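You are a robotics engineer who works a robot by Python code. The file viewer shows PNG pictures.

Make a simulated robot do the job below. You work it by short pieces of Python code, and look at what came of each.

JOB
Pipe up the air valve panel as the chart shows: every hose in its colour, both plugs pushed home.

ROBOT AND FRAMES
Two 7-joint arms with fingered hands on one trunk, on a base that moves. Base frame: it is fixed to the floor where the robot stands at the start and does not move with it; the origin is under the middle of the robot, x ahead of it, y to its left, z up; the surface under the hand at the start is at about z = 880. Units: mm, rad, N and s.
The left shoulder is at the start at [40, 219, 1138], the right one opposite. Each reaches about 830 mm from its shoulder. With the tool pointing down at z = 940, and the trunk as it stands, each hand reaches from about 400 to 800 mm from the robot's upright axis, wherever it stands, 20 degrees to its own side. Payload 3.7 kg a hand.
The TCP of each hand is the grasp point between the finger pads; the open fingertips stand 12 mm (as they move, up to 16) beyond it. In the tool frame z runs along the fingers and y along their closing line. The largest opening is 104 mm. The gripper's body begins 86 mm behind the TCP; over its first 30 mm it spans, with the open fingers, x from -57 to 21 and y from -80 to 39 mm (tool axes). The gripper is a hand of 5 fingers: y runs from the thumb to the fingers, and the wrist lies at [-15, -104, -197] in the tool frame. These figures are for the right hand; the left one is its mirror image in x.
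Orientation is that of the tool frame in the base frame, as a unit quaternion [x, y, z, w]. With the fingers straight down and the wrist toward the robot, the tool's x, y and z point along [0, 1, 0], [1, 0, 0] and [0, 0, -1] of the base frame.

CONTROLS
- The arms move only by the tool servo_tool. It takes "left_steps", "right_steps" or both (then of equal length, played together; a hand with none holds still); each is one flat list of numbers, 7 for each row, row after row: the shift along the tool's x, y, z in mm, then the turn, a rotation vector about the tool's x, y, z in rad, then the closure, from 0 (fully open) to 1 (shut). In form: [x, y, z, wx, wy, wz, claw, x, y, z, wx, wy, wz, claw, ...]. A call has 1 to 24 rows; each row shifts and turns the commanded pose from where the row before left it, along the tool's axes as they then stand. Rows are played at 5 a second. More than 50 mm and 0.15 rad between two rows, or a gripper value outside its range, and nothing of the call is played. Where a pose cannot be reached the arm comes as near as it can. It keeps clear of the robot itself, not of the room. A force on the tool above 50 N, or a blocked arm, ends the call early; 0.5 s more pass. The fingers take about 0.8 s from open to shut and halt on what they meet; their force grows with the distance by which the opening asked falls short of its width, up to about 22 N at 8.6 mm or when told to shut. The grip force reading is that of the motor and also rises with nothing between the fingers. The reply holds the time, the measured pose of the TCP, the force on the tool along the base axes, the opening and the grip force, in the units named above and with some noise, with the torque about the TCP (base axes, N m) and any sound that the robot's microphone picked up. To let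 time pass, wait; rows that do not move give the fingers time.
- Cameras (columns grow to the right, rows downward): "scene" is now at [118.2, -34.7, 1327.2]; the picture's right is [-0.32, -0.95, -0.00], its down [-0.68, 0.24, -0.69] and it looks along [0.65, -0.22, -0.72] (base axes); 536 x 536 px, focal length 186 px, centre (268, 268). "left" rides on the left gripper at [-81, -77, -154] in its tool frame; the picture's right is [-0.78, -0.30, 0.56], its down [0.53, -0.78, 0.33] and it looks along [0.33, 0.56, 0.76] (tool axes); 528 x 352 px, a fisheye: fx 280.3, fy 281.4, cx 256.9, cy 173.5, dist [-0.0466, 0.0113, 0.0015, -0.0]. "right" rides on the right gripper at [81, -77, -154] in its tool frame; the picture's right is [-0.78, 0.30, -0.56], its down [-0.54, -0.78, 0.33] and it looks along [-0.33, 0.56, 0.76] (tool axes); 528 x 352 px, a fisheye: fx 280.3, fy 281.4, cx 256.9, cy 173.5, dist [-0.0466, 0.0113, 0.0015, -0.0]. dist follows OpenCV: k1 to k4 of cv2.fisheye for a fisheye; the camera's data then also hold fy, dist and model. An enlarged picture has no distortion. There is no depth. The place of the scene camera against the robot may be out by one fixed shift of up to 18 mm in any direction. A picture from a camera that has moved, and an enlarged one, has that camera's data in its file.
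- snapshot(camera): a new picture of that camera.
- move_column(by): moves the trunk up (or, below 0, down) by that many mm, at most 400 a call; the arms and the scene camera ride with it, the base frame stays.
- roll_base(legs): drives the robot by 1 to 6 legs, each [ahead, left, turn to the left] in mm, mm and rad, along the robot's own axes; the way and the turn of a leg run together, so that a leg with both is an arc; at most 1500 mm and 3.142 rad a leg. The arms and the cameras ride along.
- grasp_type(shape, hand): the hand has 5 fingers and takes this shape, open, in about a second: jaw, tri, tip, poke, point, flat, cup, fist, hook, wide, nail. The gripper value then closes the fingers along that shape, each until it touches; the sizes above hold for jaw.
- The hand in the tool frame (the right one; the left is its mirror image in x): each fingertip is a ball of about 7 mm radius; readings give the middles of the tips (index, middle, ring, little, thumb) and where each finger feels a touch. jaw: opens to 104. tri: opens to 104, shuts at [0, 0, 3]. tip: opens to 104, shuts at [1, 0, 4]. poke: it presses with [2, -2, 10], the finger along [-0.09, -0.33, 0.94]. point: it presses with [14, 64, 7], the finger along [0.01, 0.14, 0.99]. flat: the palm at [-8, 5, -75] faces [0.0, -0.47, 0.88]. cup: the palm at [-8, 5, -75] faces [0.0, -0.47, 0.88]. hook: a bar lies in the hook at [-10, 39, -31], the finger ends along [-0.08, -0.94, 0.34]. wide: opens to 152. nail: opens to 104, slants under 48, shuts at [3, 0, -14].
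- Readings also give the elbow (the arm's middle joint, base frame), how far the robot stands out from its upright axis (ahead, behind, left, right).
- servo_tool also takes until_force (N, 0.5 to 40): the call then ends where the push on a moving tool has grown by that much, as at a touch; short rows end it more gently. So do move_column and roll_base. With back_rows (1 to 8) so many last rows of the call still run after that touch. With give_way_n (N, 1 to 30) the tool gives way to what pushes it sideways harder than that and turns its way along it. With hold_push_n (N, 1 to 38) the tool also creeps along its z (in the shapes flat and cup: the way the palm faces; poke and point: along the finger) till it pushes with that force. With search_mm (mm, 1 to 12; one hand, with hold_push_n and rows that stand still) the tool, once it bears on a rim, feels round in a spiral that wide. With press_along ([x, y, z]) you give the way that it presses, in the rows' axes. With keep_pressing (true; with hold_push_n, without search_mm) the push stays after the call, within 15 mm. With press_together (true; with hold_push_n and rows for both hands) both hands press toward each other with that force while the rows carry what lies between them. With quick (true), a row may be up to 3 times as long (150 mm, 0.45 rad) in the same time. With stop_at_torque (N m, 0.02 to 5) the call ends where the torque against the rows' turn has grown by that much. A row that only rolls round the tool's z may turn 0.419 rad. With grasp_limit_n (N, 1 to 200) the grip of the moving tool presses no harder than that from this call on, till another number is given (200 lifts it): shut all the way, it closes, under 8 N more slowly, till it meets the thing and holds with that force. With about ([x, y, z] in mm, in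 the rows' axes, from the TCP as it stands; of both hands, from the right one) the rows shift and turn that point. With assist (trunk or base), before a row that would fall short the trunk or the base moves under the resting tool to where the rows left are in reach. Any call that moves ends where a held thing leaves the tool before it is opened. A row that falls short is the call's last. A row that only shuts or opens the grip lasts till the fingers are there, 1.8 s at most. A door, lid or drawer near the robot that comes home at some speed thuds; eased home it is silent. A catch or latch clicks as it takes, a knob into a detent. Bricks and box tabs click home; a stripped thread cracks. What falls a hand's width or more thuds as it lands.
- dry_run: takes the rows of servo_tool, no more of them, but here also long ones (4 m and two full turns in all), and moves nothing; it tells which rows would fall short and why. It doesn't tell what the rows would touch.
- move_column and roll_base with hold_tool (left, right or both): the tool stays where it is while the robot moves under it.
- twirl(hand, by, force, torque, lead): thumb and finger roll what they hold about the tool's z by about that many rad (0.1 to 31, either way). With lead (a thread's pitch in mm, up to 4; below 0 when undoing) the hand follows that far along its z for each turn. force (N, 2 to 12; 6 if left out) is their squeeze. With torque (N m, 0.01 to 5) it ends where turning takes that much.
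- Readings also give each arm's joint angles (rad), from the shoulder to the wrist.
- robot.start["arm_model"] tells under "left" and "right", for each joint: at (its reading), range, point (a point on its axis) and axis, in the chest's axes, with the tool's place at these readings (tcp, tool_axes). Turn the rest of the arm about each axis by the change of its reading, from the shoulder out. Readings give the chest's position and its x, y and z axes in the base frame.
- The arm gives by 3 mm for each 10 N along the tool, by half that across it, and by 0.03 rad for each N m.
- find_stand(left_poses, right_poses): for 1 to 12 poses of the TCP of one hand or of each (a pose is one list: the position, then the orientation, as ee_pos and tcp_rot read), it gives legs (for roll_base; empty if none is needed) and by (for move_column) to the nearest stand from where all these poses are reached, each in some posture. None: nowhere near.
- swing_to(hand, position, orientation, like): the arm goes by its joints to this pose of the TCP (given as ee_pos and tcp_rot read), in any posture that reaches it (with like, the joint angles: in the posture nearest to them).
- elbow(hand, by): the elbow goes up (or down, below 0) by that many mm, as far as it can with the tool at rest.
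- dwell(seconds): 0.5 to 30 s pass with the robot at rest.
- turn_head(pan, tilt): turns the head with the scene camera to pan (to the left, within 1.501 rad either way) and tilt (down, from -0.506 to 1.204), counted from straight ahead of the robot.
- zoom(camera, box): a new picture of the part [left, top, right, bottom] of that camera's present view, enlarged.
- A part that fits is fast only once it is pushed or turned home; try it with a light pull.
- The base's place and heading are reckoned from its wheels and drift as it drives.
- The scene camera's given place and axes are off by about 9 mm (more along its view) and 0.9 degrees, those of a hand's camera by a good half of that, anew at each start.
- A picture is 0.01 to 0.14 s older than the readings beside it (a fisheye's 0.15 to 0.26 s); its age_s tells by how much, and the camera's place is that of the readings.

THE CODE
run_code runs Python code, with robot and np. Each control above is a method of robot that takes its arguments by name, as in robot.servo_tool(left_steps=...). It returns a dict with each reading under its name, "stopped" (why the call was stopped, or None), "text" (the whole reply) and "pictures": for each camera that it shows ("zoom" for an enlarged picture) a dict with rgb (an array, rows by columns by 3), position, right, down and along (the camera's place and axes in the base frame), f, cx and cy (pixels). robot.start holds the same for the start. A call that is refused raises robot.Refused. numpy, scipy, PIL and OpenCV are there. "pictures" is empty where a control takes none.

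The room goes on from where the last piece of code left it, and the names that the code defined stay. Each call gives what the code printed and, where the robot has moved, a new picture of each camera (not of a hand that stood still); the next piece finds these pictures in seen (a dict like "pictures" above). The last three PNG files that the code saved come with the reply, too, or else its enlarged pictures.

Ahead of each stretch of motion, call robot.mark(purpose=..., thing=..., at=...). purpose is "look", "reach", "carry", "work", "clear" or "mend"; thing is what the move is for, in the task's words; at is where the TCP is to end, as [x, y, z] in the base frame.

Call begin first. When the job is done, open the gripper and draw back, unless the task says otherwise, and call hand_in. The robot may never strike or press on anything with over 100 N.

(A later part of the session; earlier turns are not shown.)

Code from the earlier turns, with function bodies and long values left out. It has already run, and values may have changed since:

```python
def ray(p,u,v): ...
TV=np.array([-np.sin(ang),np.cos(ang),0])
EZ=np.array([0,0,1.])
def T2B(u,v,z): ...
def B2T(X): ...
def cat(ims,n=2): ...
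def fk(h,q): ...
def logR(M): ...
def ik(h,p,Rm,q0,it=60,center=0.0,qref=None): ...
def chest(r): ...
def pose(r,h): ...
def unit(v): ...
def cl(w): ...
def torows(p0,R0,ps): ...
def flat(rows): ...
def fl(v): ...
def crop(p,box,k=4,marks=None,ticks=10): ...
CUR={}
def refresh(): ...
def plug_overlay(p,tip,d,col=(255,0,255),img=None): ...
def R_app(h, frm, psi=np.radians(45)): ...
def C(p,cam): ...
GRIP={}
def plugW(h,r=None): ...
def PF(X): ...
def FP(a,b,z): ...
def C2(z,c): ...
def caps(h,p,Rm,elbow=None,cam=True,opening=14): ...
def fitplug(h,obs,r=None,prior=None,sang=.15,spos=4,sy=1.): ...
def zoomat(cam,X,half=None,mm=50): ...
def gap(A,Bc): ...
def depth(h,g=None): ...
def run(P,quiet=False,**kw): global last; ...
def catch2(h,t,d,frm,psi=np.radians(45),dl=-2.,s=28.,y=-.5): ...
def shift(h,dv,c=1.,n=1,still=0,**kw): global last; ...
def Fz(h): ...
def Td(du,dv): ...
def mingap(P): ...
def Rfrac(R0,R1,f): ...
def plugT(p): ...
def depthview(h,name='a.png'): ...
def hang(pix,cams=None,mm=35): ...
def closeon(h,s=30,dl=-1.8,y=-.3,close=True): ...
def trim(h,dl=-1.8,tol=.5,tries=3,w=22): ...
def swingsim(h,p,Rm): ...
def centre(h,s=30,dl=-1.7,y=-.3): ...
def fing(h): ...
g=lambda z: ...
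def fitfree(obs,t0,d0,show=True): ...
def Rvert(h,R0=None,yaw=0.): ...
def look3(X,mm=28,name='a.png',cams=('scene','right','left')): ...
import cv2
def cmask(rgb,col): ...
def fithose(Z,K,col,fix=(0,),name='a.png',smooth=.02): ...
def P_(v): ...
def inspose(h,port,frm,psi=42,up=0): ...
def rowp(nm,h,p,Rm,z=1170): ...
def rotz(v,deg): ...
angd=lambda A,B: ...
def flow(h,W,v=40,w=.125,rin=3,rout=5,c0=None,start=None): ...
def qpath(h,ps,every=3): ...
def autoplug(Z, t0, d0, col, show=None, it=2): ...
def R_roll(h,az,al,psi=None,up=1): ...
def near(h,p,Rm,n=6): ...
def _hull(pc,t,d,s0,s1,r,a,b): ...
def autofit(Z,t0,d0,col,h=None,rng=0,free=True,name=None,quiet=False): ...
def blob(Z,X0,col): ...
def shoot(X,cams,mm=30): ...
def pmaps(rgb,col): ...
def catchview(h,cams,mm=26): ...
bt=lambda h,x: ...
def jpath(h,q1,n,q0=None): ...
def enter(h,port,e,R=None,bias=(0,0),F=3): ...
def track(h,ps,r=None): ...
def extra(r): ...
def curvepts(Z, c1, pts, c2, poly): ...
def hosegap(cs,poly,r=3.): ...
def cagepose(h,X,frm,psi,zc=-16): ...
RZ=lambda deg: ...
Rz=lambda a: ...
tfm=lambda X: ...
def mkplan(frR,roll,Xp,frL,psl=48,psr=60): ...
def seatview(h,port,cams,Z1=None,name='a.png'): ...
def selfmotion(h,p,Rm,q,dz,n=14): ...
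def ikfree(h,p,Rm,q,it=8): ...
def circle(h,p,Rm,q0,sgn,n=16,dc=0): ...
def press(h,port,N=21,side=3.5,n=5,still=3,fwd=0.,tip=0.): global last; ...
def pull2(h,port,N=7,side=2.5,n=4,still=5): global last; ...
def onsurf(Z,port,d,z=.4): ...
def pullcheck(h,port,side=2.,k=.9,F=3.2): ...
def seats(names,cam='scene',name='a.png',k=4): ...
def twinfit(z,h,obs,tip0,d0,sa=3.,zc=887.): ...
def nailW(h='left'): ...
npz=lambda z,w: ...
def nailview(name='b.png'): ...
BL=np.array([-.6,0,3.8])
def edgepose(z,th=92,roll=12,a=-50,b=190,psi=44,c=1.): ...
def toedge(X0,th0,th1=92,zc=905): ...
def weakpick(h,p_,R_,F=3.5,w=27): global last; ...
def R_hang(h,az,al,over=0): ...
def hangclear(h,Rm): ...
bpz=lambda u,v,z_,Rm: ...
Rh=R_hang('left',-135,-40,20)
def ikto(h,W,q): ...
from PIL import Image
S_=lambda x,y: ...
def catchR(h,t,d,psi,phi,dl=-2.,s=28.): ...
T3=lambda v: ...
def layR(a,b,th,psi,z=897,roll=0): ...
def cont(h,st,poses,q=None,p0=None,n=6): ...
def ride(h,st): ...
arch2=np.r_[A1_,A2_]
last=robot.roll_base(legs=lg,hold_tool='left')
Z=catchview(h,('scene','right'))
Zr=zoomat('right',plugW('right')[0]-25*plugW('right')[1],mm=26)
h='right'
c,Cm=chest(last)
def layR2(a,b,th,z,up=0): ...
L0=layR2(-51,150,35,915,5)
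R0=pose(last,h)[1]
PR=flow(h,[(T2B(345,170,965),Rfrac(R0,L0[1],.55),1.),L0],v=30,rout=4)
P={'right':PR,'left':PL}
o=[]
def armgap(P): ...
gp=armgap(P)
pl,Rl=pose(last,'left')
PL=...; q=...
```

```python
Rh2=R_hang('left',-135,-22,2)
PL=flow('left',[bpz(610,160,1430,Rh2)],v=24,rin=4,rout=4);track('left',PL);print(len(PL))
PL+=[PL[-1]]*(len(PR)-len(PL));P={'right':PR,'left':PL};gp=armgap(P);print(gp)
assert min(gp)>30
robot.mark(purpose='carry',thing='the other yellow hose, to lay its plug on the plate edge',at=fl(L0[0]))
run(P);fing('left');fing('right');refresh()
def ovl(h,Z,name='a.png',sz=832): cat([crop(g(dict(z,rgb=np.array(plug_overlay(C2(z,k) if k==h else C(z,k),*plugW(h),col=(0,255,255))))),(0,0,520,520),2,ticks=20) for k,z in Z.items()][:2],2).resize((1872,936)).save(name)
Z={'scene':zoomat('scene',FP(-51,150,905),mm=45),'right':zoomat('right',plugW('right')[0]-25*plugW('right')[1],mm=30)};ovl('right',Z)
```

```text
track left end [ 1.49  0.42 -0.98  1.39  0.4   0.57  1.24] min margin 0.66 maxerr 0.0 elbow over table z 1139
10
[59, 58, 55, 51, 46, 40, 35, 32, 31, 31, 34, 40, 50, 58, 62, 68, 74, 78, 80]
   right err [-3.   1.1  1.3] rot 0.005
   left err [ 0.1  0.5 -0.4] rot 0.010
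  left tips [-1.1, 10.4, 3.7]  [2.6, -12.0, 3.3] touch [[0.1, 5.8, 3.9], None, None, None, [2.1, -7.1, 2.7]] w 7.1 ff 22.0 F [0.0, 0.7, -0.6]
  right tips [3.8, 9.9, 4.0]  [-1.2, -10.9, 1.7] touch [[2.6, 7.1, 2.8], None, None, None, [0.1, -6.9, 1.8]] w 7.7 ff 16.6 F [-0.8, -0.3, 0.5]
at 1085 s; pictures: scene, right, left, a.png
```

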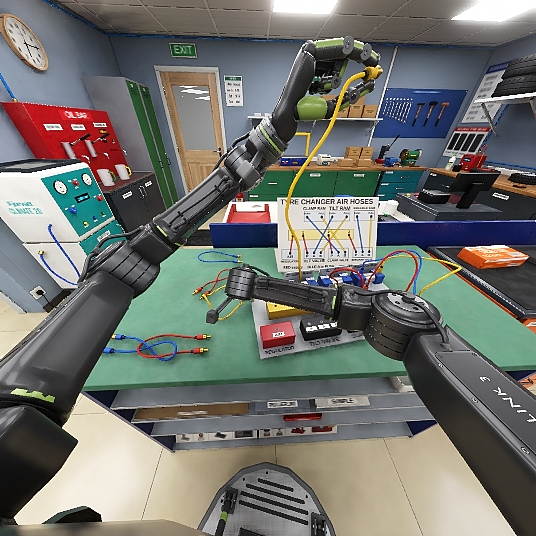

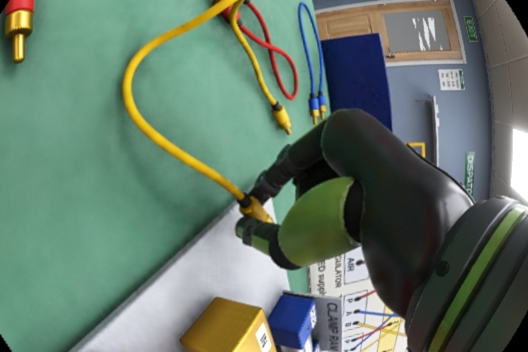

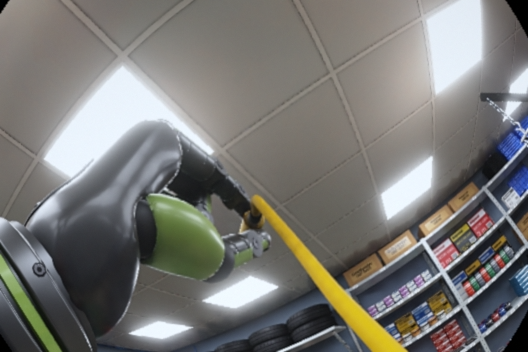

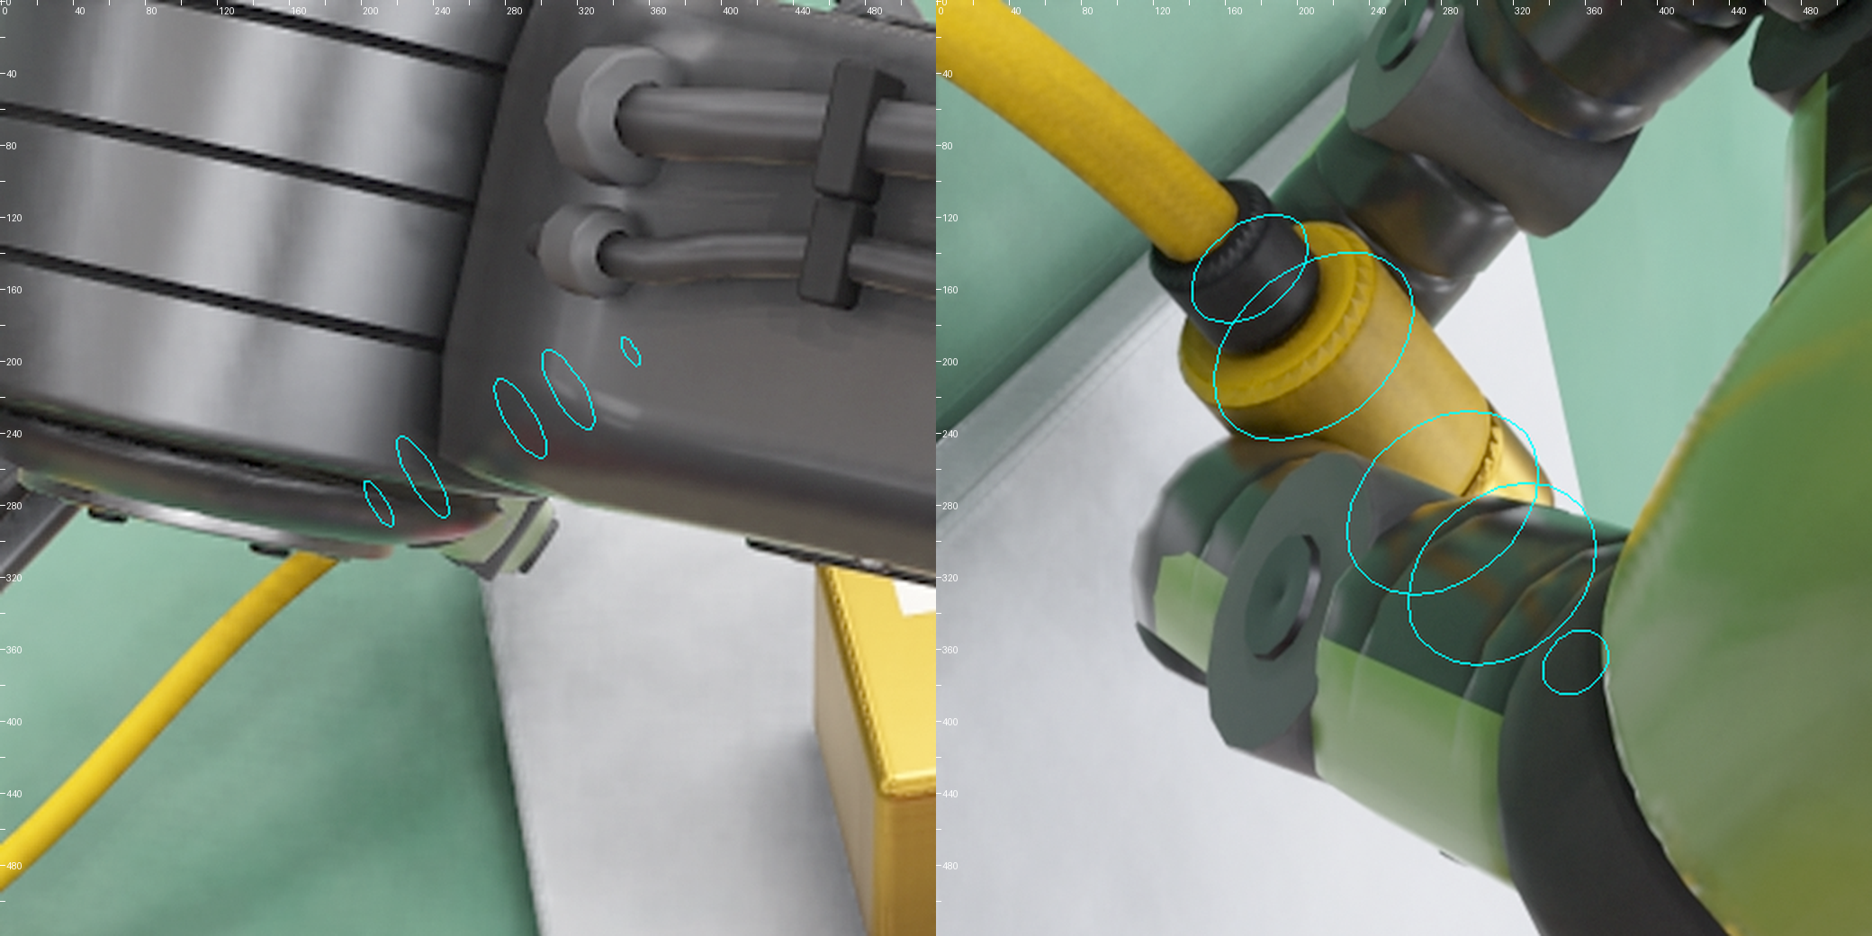

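```python
fitplug(h,[(Z['right'],'right',47,(153,127)),(Z['right'],'right',22.5,(262,252))],sy=2,spos=3,sang=.25);depth(h)
tw,dw_=plugW(h);print(PF(tw-29*dw_),T3(dw_))
z=robot.zoom(camera='scene',box=[170,240,280,350])['pictures']['zoom'];zr=robot.zoom(camera='right',box=[90,0,330,240])['pictures']['zoom']
cat([Image.fromarray(z['rgb']).resize((900,900),Image.LANCZOS),Image.fromarray(zr['rgb']).resize((900,900),Image.LANCZOS)],2).save('a.png')
```

```text
right tip [-27.5  -1.   14.1] centre [0.3 0.  2.8] y0 -0.2 psi 67.9 side -1.9 res/sigma [0.1 0.1 0.1 0.1]
   right depth offset -1.0 (+ is outward), grip 29.9 from tip, y 0.0
[-56.1 151.7 914.7] [0.8 0.6 0.1]
at 1090 s; pictures: a.png
```

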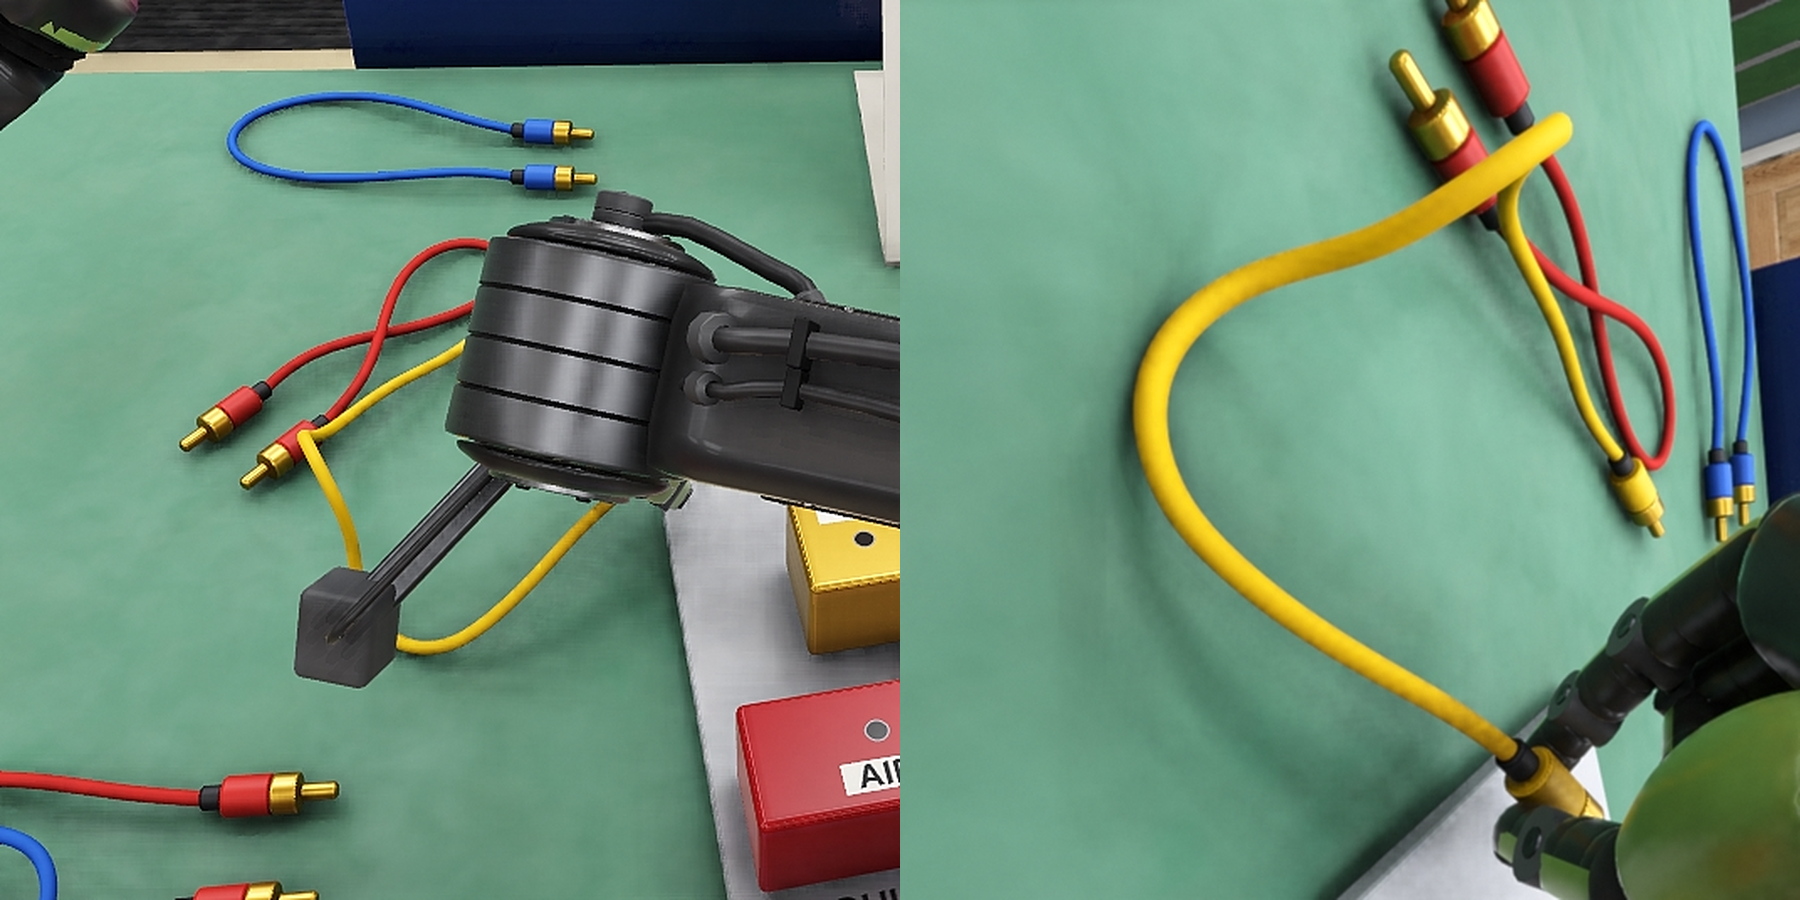

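```python
pp,RR=pose(last,h);dv=FP(-50,152,897)-(tw-29*dw_)
robot.mark(purpose='carry',thing='the other yellow hose, to lay its plug on the plate edge',at=fl(pp+dv))
run({h:[(pp+dv*[1,1,0]+dv[2]*.5*EZ,RR,1.),(pp+dv+3*EZ,RR,1.),(pp+dv,RR,1.),(pp+dv-2*EZ,RR,1.)]},until_force=1.5);fing(h)
tw,dw_=plugW(h);print(PF(tw-29*dw_),Fz(h))
Z={'right':zoomat('right',tw-25*dw_,mm=36)};ovl('right',Z)
```

```text
>> ["stopped in row 4 (right hand): the force on the tool changed by as much as was asked; the commanded pose now lies on the row's line, as far along as the tool got"]
   right err [ 0.9 -0.6  4.7] rot 0.002
  right tips [2.3, 9.8, 3.6]  [4.7, -11.6, 3.0] touch [[2.2, 6.9, 2.9], None, None, None, [4.7, -8.5, 3.2]] w 8.5 ff 20.0 F [1.6, -1.4, 2.5]
[-49.1 151.4 899.7] 2.5
at 1095 s; pictures: scene, right, a.png
```

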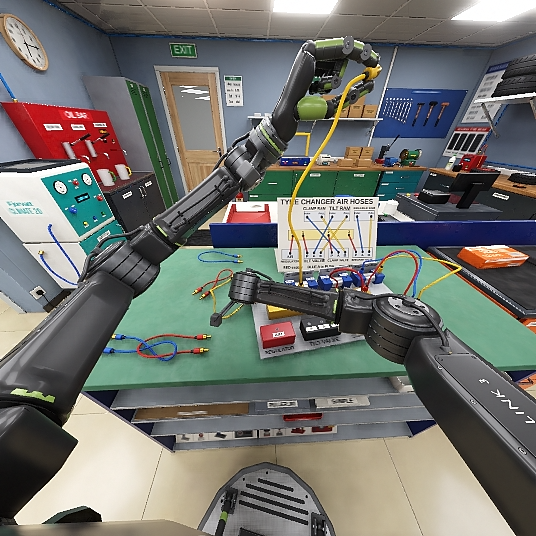

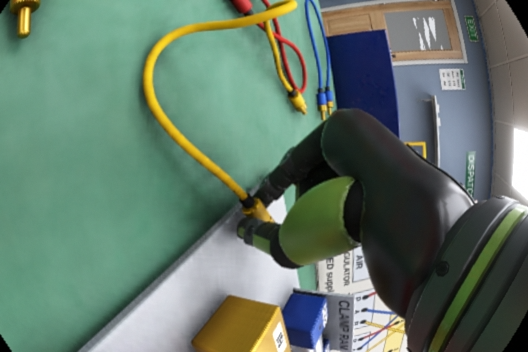

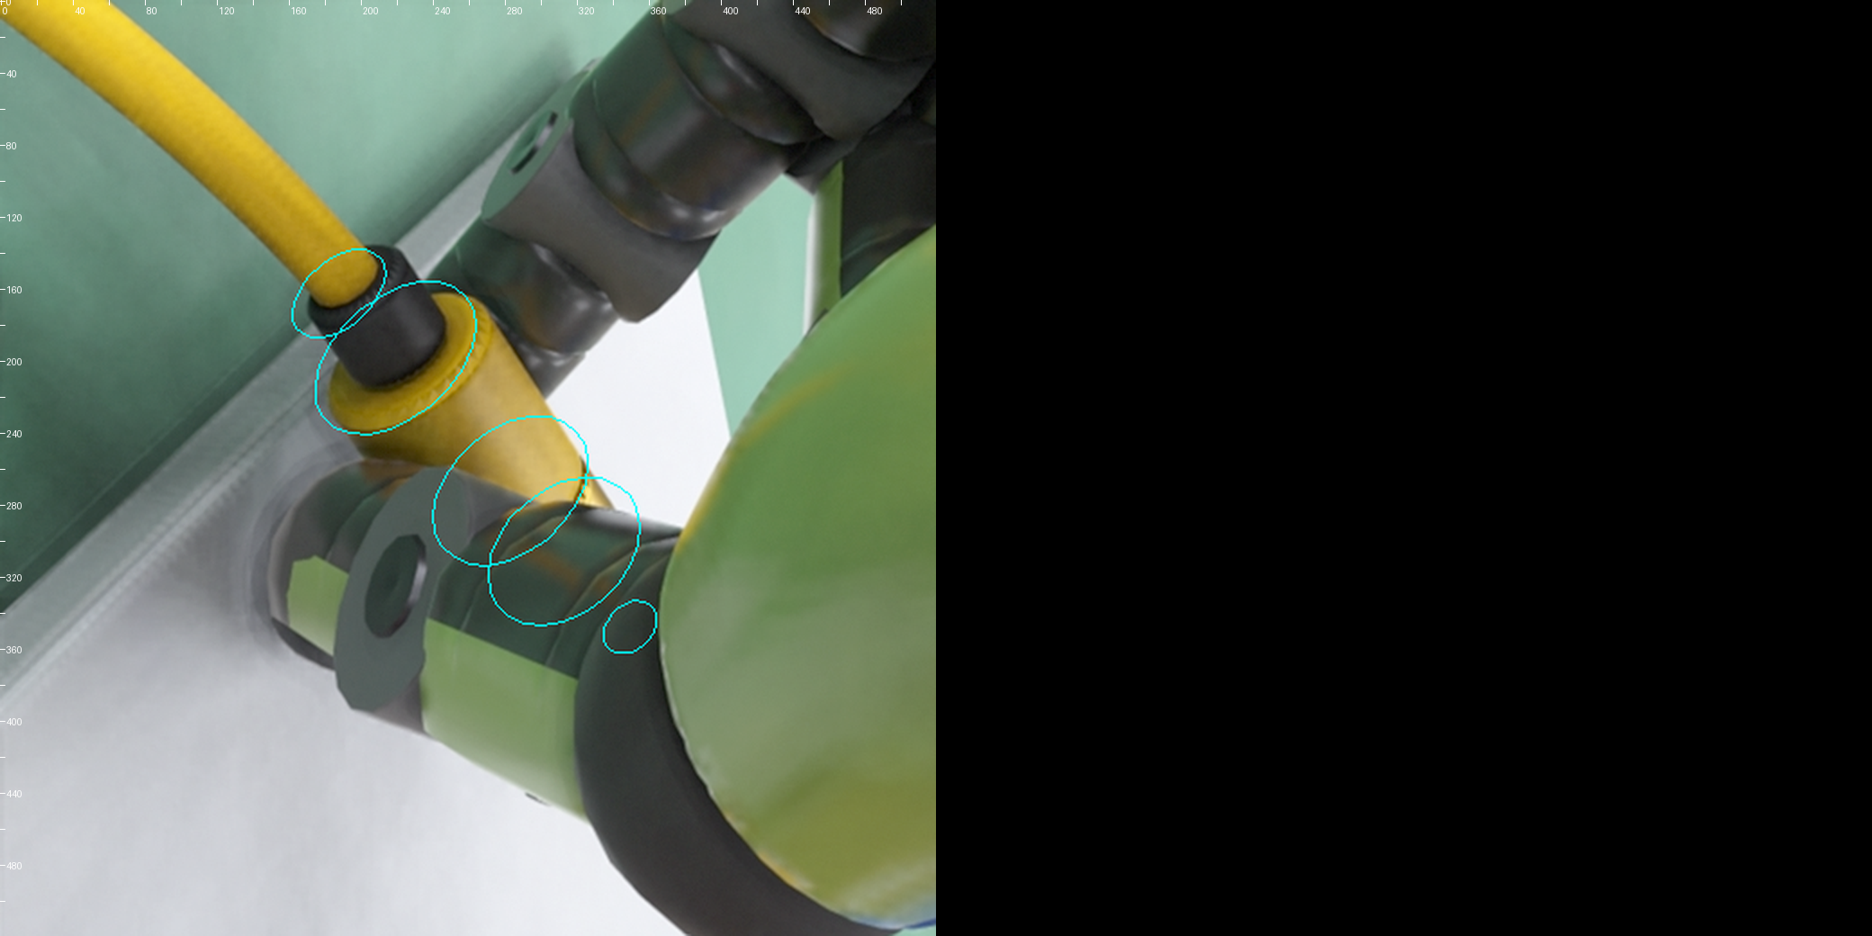

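```python
robot.mark(purpose='clear',thing='the other yellow hose',at=fl(pose(last,h)[0]))
shift(h,0.8*EZ,c=cl(21),n=1,still=2);fing(h)
Z={'right':zoomat('right',tw-25*dw_,mm=36)};ovl('right',Z)
```

```text
right tips [-0.2, 18.0, 3.8]  [-0.1, -19.2, 2.3] touch None w 24.0 ff 0.0 F [0.3, 0.5, -0.6]
at 1100 s; pictures: scene, right, a.png
```

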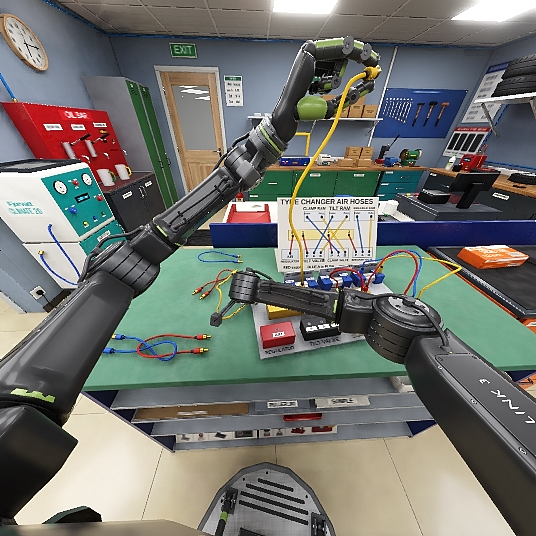

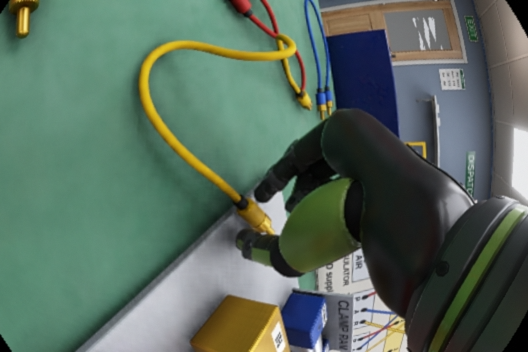

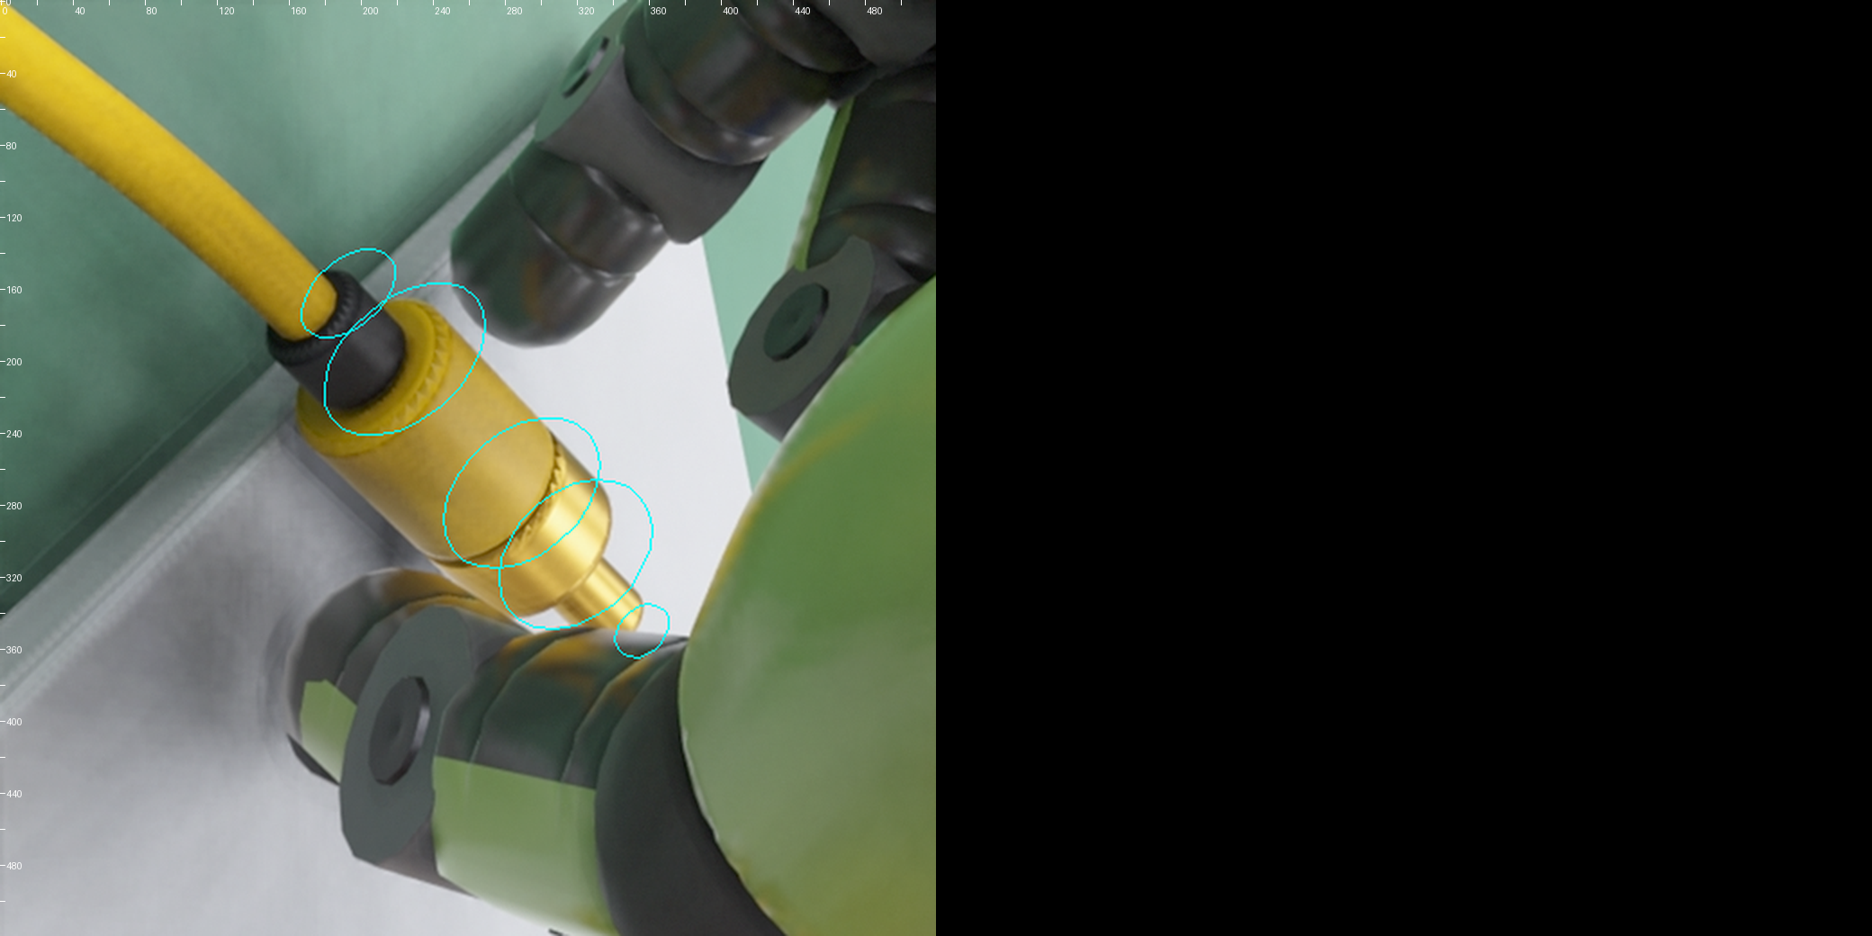

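```python
refresh();pc=C(CUR['scene'],'scene')
for uv in((352,80),(328,132),(296,180),(287,205),(296,237),(303,262),(305,278)):
    o,dr=ray(pc,*uv);print(uv,[B2T(o+dr*((vv-B2T(o)[1])/(dr@TV))).round().astype(int).tolist() for vv in(100,140,180)])
print(B2T(plugW('left')[0]-47*plugW('left')[1]),B2T(np.array(last['right_elbow'])))
```

```text
(352, 80) [[563, 100, 1413], [578, 140, 1419], [594, 180, 1425]]
(328, 132) [[545, 100, 1365], [558, 140, 1364], [571, 180, 1364]]
(296, 180) [[510, 100, 1308], [518, 140, 1299], [525, 180, 1291]]
(287, 205) [[499, 100, 1271], [505, 140, 1258], [512, 180, 1244]]
(296, 237) [[519, 100, 1214], [528, 140, 1193], [538, 180, 1172]]
(303, 262) [[539, 100, 1159], [551, 140, 1131], [562, 180, 1102]]
(305, 278) [[548, 100, 1118], [561, 140, 1084], [574, 180, 1050]]
[ 596.6  150.5 1422.4] [ 678.3  -21.1 1111.3]
at 1105 s; pictures: none, as the robot has not moved
```

```python
h='right';c,Cm=chest(last);pp,RR=pose(last,h)
Y3poly=np.array([T2B(*x) for x in((596,150,1422),(558,135,1364),(512,125,1300),(503,125,1262),(526,130,1198),(550,135,1135),(562,140,1080),(566,142,1000))])
Rc=R_app(h,52,np.radians(42));pc_=T2B(612,72,1068)
def hosepath(h,W,polys,op=30):
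    c,Cm=chest(last);q=np.array(last[h+'_joint angles']);o=[]
    for a,b,_ in W:
        q,e,er=ik(h,Cm.T@(a-c),Cm.T@b,q,it=14,center=.03);cs=caps(h,a,b,elbow=c+Cm@fk(h,q)[2][3],opening=op);o.append([round(hosegap(cs,p)) for p in polys]+[round(min(min(x[2],y[2])-r for x,y,r in cs[6:]))])
    print(np.array(o).T)
W=flow(h,[(pp+30*EZ-8*RR[:,2],RR,cl(24)),(T2B(425,120,985),Rfrac(RR,Rc,.3),cl(30)),(T2B(505,35,1035),Rfrac(RR,Rc,.7),cl(30)),(pc_,Rc,cl(30))],v=38,rin=2,rout=4);print(len(W))
track(h,W);hosepath(h,W,[Y3poly,arch2]);print(armgap({h:W}))
```

```text
19
  track right end [ 1.04  0.79 -0.86  2.45  0.78 -1.5   1.89] min margin 0.03 maxerr 4.3 elbow over table z 1084
[[  34   31   34   47   68   90   81   71   69   72   77   80   74   67
    63   58   60   63   65]
 [ 110  112  114  117  123  130  135  143  152  163  163  155  142  128
   112   95   80   70   67]
 [ 945  970  985  996 1005 1013 1021 1029 1037 1041 1037 1033 1029 1026
  1023 1022 1023 1024 1025]]
[81, 61, 54, 62, 85, 100, 107, 118, 135, 155, 170, 170, 161, 155, 156, 162, 169, 175, 177]
at 1105 s; pictures: none, as the robot has not moved
```

```python
st=(c,Cm)
for (u,v,zz) in((566,142,1045),(540,160,1045),(520,180,1045),(500,170,1045),(500,200,1045)):
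    o=[]
    for fr in(40,55):
        Rc=R_app(h,fr,np.radians(42));X=T2B(u,v,zz);nw=unit(Rc[:,2]*[1,1,0])
        m_,q_=cont(h,st,[(X-40*nw,Rc),(X,Rc)]);o.append((fr,m_,round(min(hosegap(caps(h,X-k_*nw,Rc,opening=30),arch2) for k_ in(0,40)))))
    print(u,v,o)
```

```text
566 142 [(40, [0.18, 0.2], 46), (55, [0.26, 0.27], 28)]
540 160 [(40, [0.26, 0.28], 55), (55, [0.33, 0.34], 27)]
520 180 [(40, [0.32, 0.33], 52), (55, [0.39, 0.43], 22)]
500 170 [(40, [0.26, 0.28], 73), (55, [0.38, 0.4], 44)]
500 200 [(40, [0.34, 0.35], 53), (55, [0.38, 0.52], 28)]
at 1105 s; pictures: none, as the robot has not moved
```

```python
Rc=R_app(h,55,np.radians(42));pc_=T2B(602,100,1056)
W=flow(h,[(pp+28*EZ-8*RR[:,2]-8*TV,RR,cl(24)),(T2B(430,140,980),Rfrac(RR,Rc,.3),cl(30)),(T2B(515,70,1025),Rfrac(RR,Rc,.75),cl(30)),(pc_,Rc,cl(30))],v=38,rin=2,rout=4);print(len(W))
track(h,W);hosepath(h,W,[Y3poly,arch2]);print(armgap({h:W}))
d_=robot.dry_run(right_steps=flat(torows(pp,RR,W)));print(d_['text'][:200])
```

```text
20
  track right end [ 1.04  0.75 -0.91  2.34  0.76 -1.4   1.8 ] min margin 0.13 maxerr 0.0 elbow over table z 1076
[[  35   35   38   47   59   73   76   64   52   44   42   42   44   43
    35   32   27   32   37   39]
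 [ 110  112  114  116  119  124  130  136  143  149  140  132  125  115
   102   87   71   59   49   46]
 [ 943  966  981  991  999 1006 1013 1019 1025 1030 1034 1029 1024 1021
  1018 1016 1016 1017 1018 1018]]
[82, 65, 60, 67, 81, 94, 98, 105, 116, 130, 145, 153, 148, 142, 138, 139, 146, 154, 160, 162]
every row is in reach
right fingertips at the last pose, as now bent (base frame): [[948.0, -455.0, 1055.0], [967.0, -498.0, 1087.0], [979.0, -511.0, 1083.0], [987.0, -520.0, 1079.0], [927.0, -485.0,
at 1110 s; pictures: scene
```

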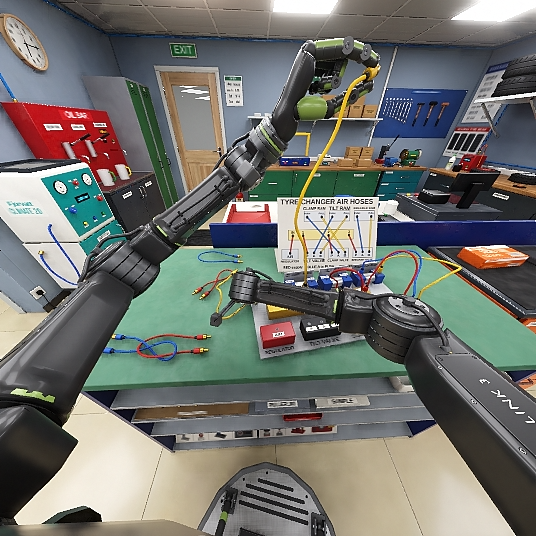

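```python
refresh();fing('left')
Z={'scene':zoomat('scene',plugW('left')[0]-25*plugW('left')[1],mm=35),'left':zoomat('left',plugW('left')[0]-25*plugW('left')[1],mm=30)};ovl('left',Z)
```

```text
left tips [-1.1, 10.4, 3.7]  [-0.3, -11.8, 3.5] touch [[-1.9, 6.4, 3.4], None, None, None, [0.6, -6.7, 3.2]] w 7.1 ff 21.9 F [0.7, -0.6, -1.0]
at 1116 s; pictures: a.png
```

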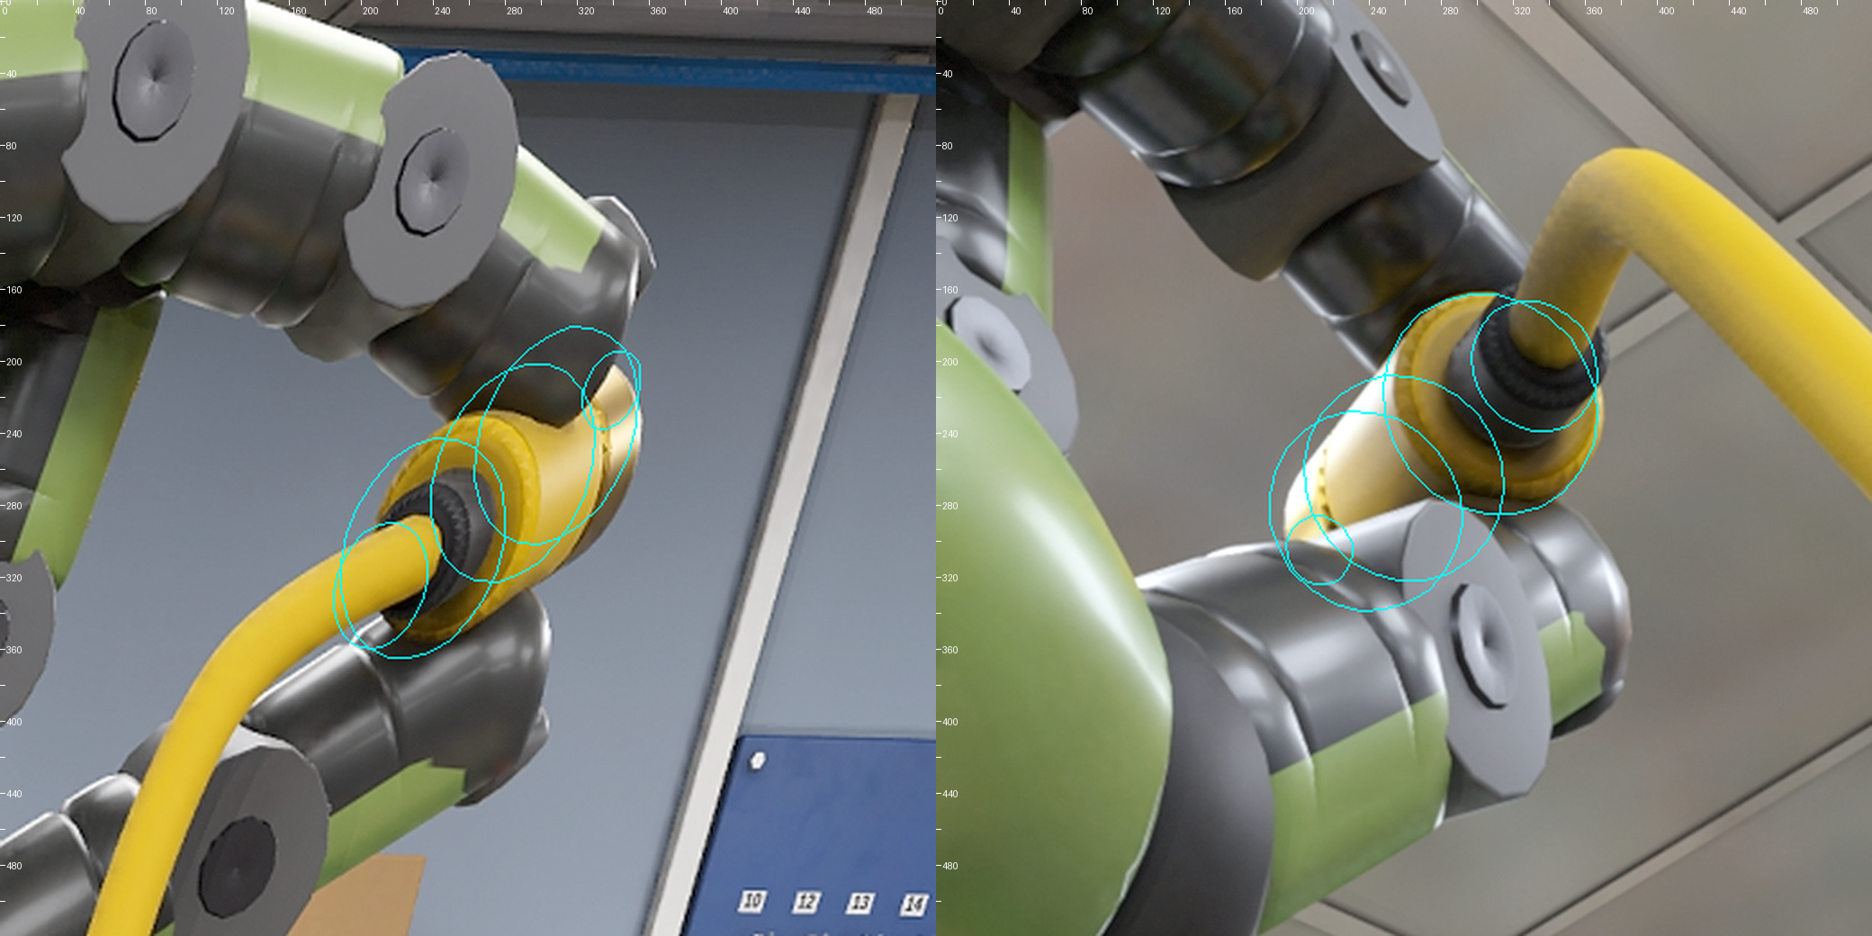

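```python
fitplug('left',[(Z['scene'],'scene',47,(233,305)),(Z['scene'],'scene',22.5,(294,268)),(Z['left'],'left',47,(336,193)),(Z['left'],'left',22.5,(262,262))],sy=2,spos=3,sang=.25);depth('left')
robot.mark(purpose='reach',thing='free plug of the yellow hose for B1-PULL2',at=fl(pc_))
run({h:W});refresh()
X=T2B(566,142,1040);Z={k:zoomat(k,X,mm=55) for k in('scene','right')}
cat([crop(Z[k],(0,0,520,520),2,ticks=20) for k in Z],2).resize((1872,936)).save('a.png')
```

```text
left tip [25.1  4.3 21. ] centre [1.  0.  3.7] y0 -0.4 psi 54.4 side 8.2 res/sigma [-0.2 -0.  -0.4 -0.4  0.3  0.   0.7  0.8]
   left depth offset -1.0 (+ is outward), grip 31.2 from tip, y -0.1
   right err [-1.   1.7  1.8] rot 0.004
at 1126 s; pictures: scene, right, a.png
```

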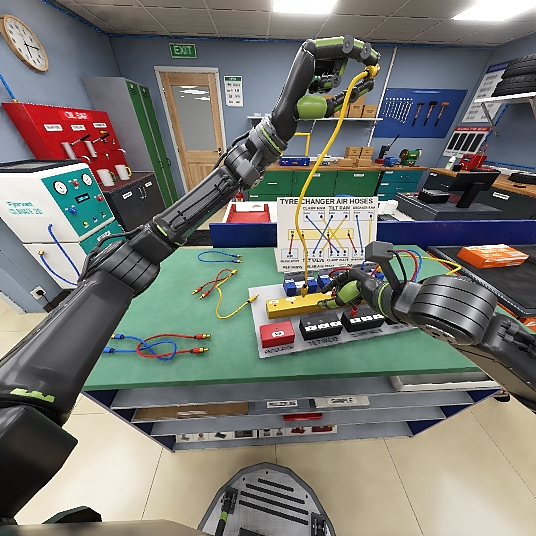

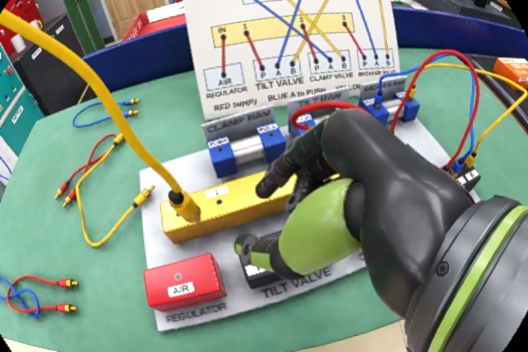

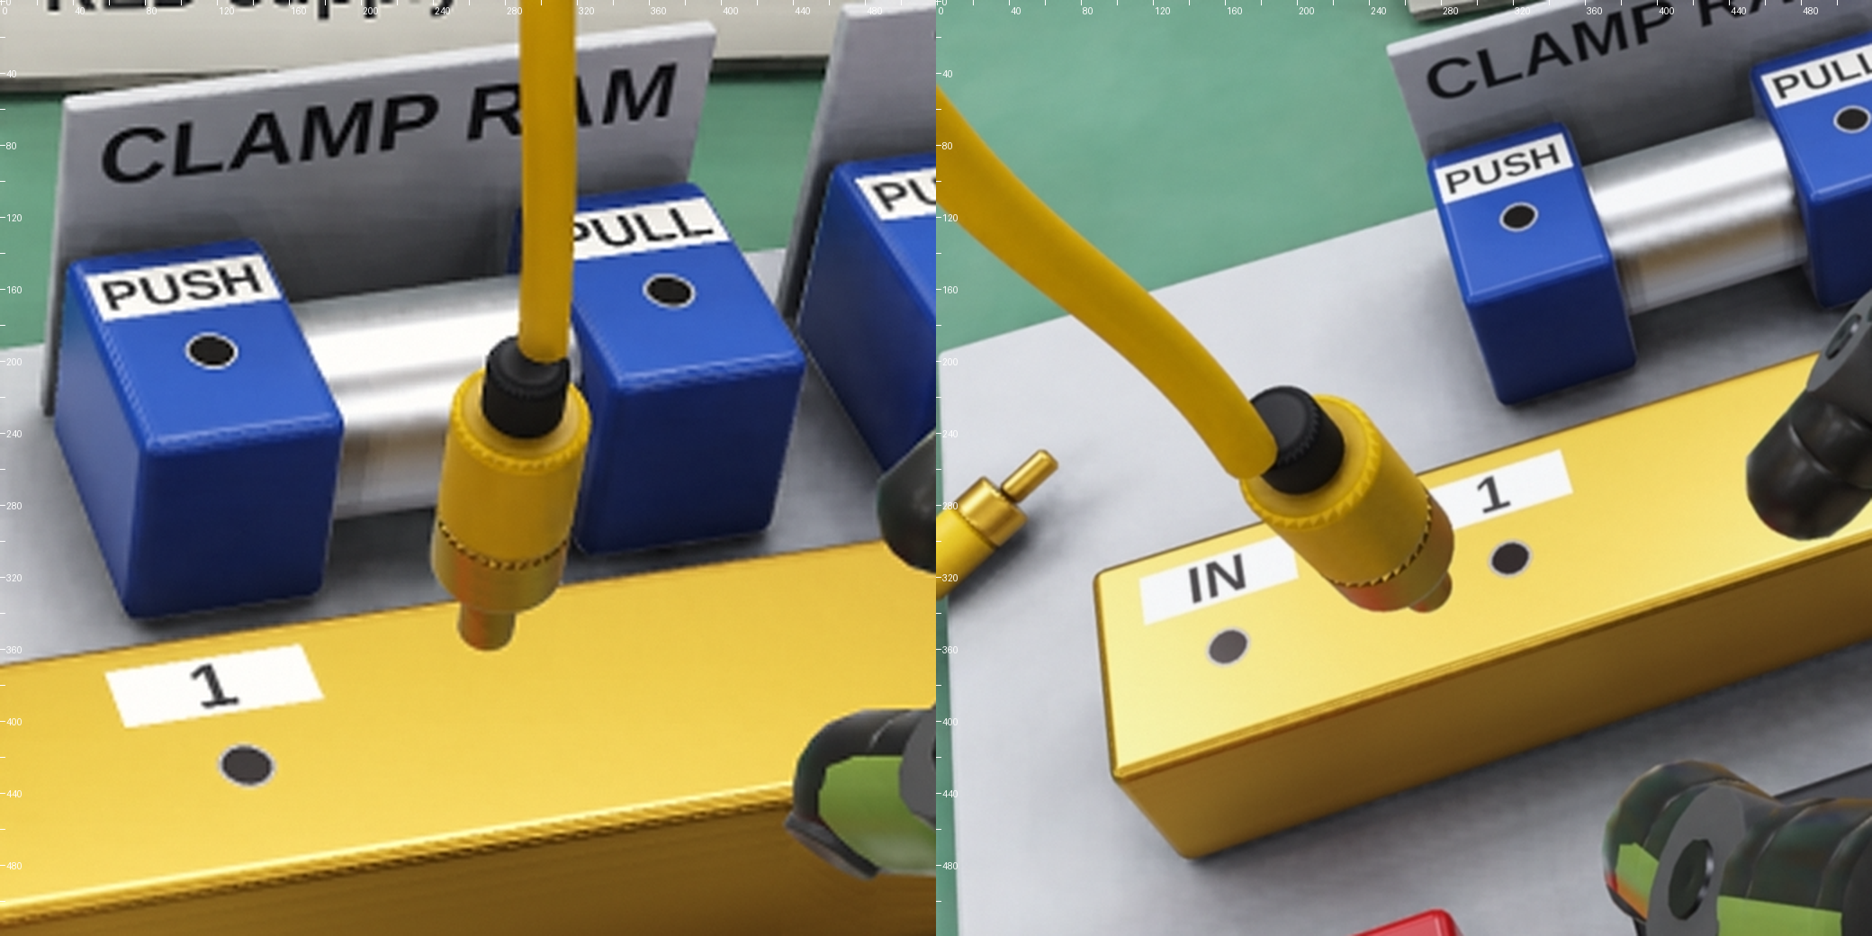

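```python
def bootc(z,uv,r=60):
    a=z['rgb'].astype(int);m=(a.max(-1)<60);yy,xx=np.mgrid[:a.shape[0],:a.shape[1]];m&=np.hypot(xx-uv[0],yy-uv[1])<r
    n,lb,stt,ce=cv2.connectedComponentsWithStats(m.astype(np.uint8));i=1+np.argmax(stt[1:,4]);return ce[i]
o=[]
for i in range(6):
    Z={k:zoomat(k,X,mm=55) for k in('scene','right')};o.append(np.r_[bootc(Z['scene'],(292,215)),bootc(Z['right'],(200,245))])
print(np.round(o))
```

```text
[[307. 223. 203. 264.]
 [314. 216. 193. 274.]
 [314. 212. 190. 275.]
 [321. 213. 202. 279.]
 [325. 213. 211. 278.]
 [321. 218. 204. 281.]]
at 1137 s; pictures: 3804_zoom.png, 3805_zoom.png, 3806_zoom.png
```

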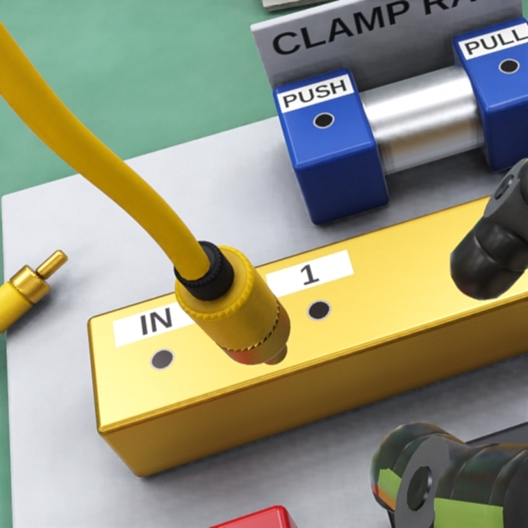

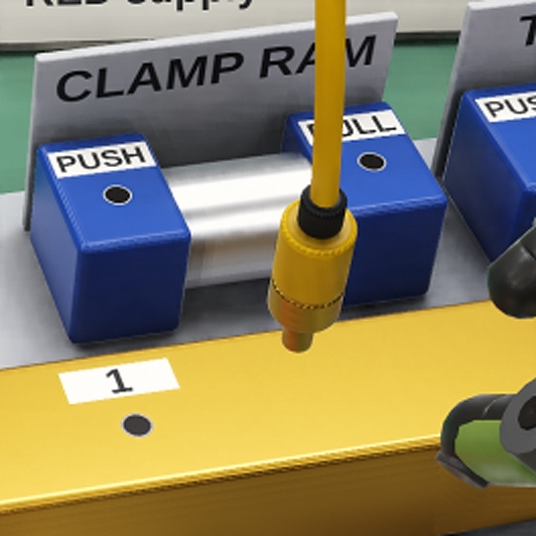

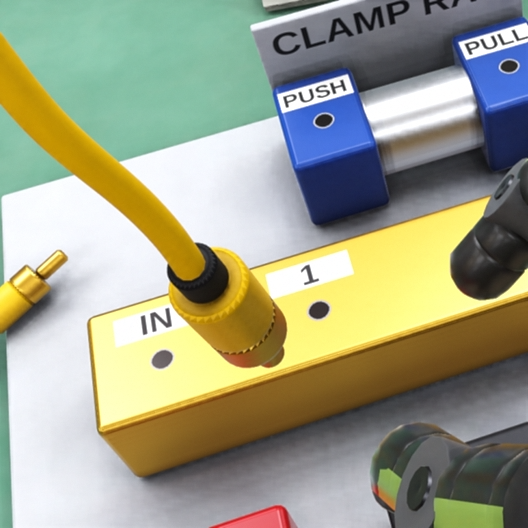

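```python
h='right'
t,d=fitfree([(Z['scene'],'scene',0,(296,341),.5),(Z['scene'],'scene',47,(325,202),.5),(Z['right'],'right',0,(270,354),.6),(Z['right'],'right',47,(191,263),.5)],T2B(566,142,1020),-EZ)
p_,R_,nw=catch2(h,t,d,55,np.radians(41),dl=-1.2);print('move',T3(p_-pose(last,h)[0]),'turn',np.degrees(np.linalg.norm(logR(R_.T@pose(last,h)[1]))),'arch',hosegap(caps(h,p_,R_,opening=30),arch2))
W=flow(h,[(p_-14*nw,R_,cl(30)),(p_,R_,cl(27))],v=18,rin=1,rout=3);track(h,W)
run({h:W});pp,RR=pose(last,h);GRIP[h]=(RR.T@(t-pp),RR.T@d);depth(h);Z=catchview(h,('scene','right'))
```

```text
tip [  64.5   -2.9 1046.8] dir [ 0.1  0.2 -1. ] res [-0.3  0.8  0.5 -0.3  0.3 -0.8 -0.5  0.2]
move [-37.6   6.5  18.8] turn 11.585002204704223 arch 63.58377129699127
  track right end [ 1.    0.56 -0.94  2.39  0.44 -1.53  1.79] min margin 0.10 maxerr 0.0 elbow over table z 9999
   right err [-0.2 -1.4 -0.6] rot 0.004
   right depth offset -0.6 (+ is outward), grip 27.7 from tip, y 0.9
  right tips [0.1, 20.6, 3.9]  [0.4, -22.6, 3.1] touch None w 24.8 ff 0.0 F [-0.5, -0.4, -0.4]
at 1145 s; pictures: scene, right, a.png
```

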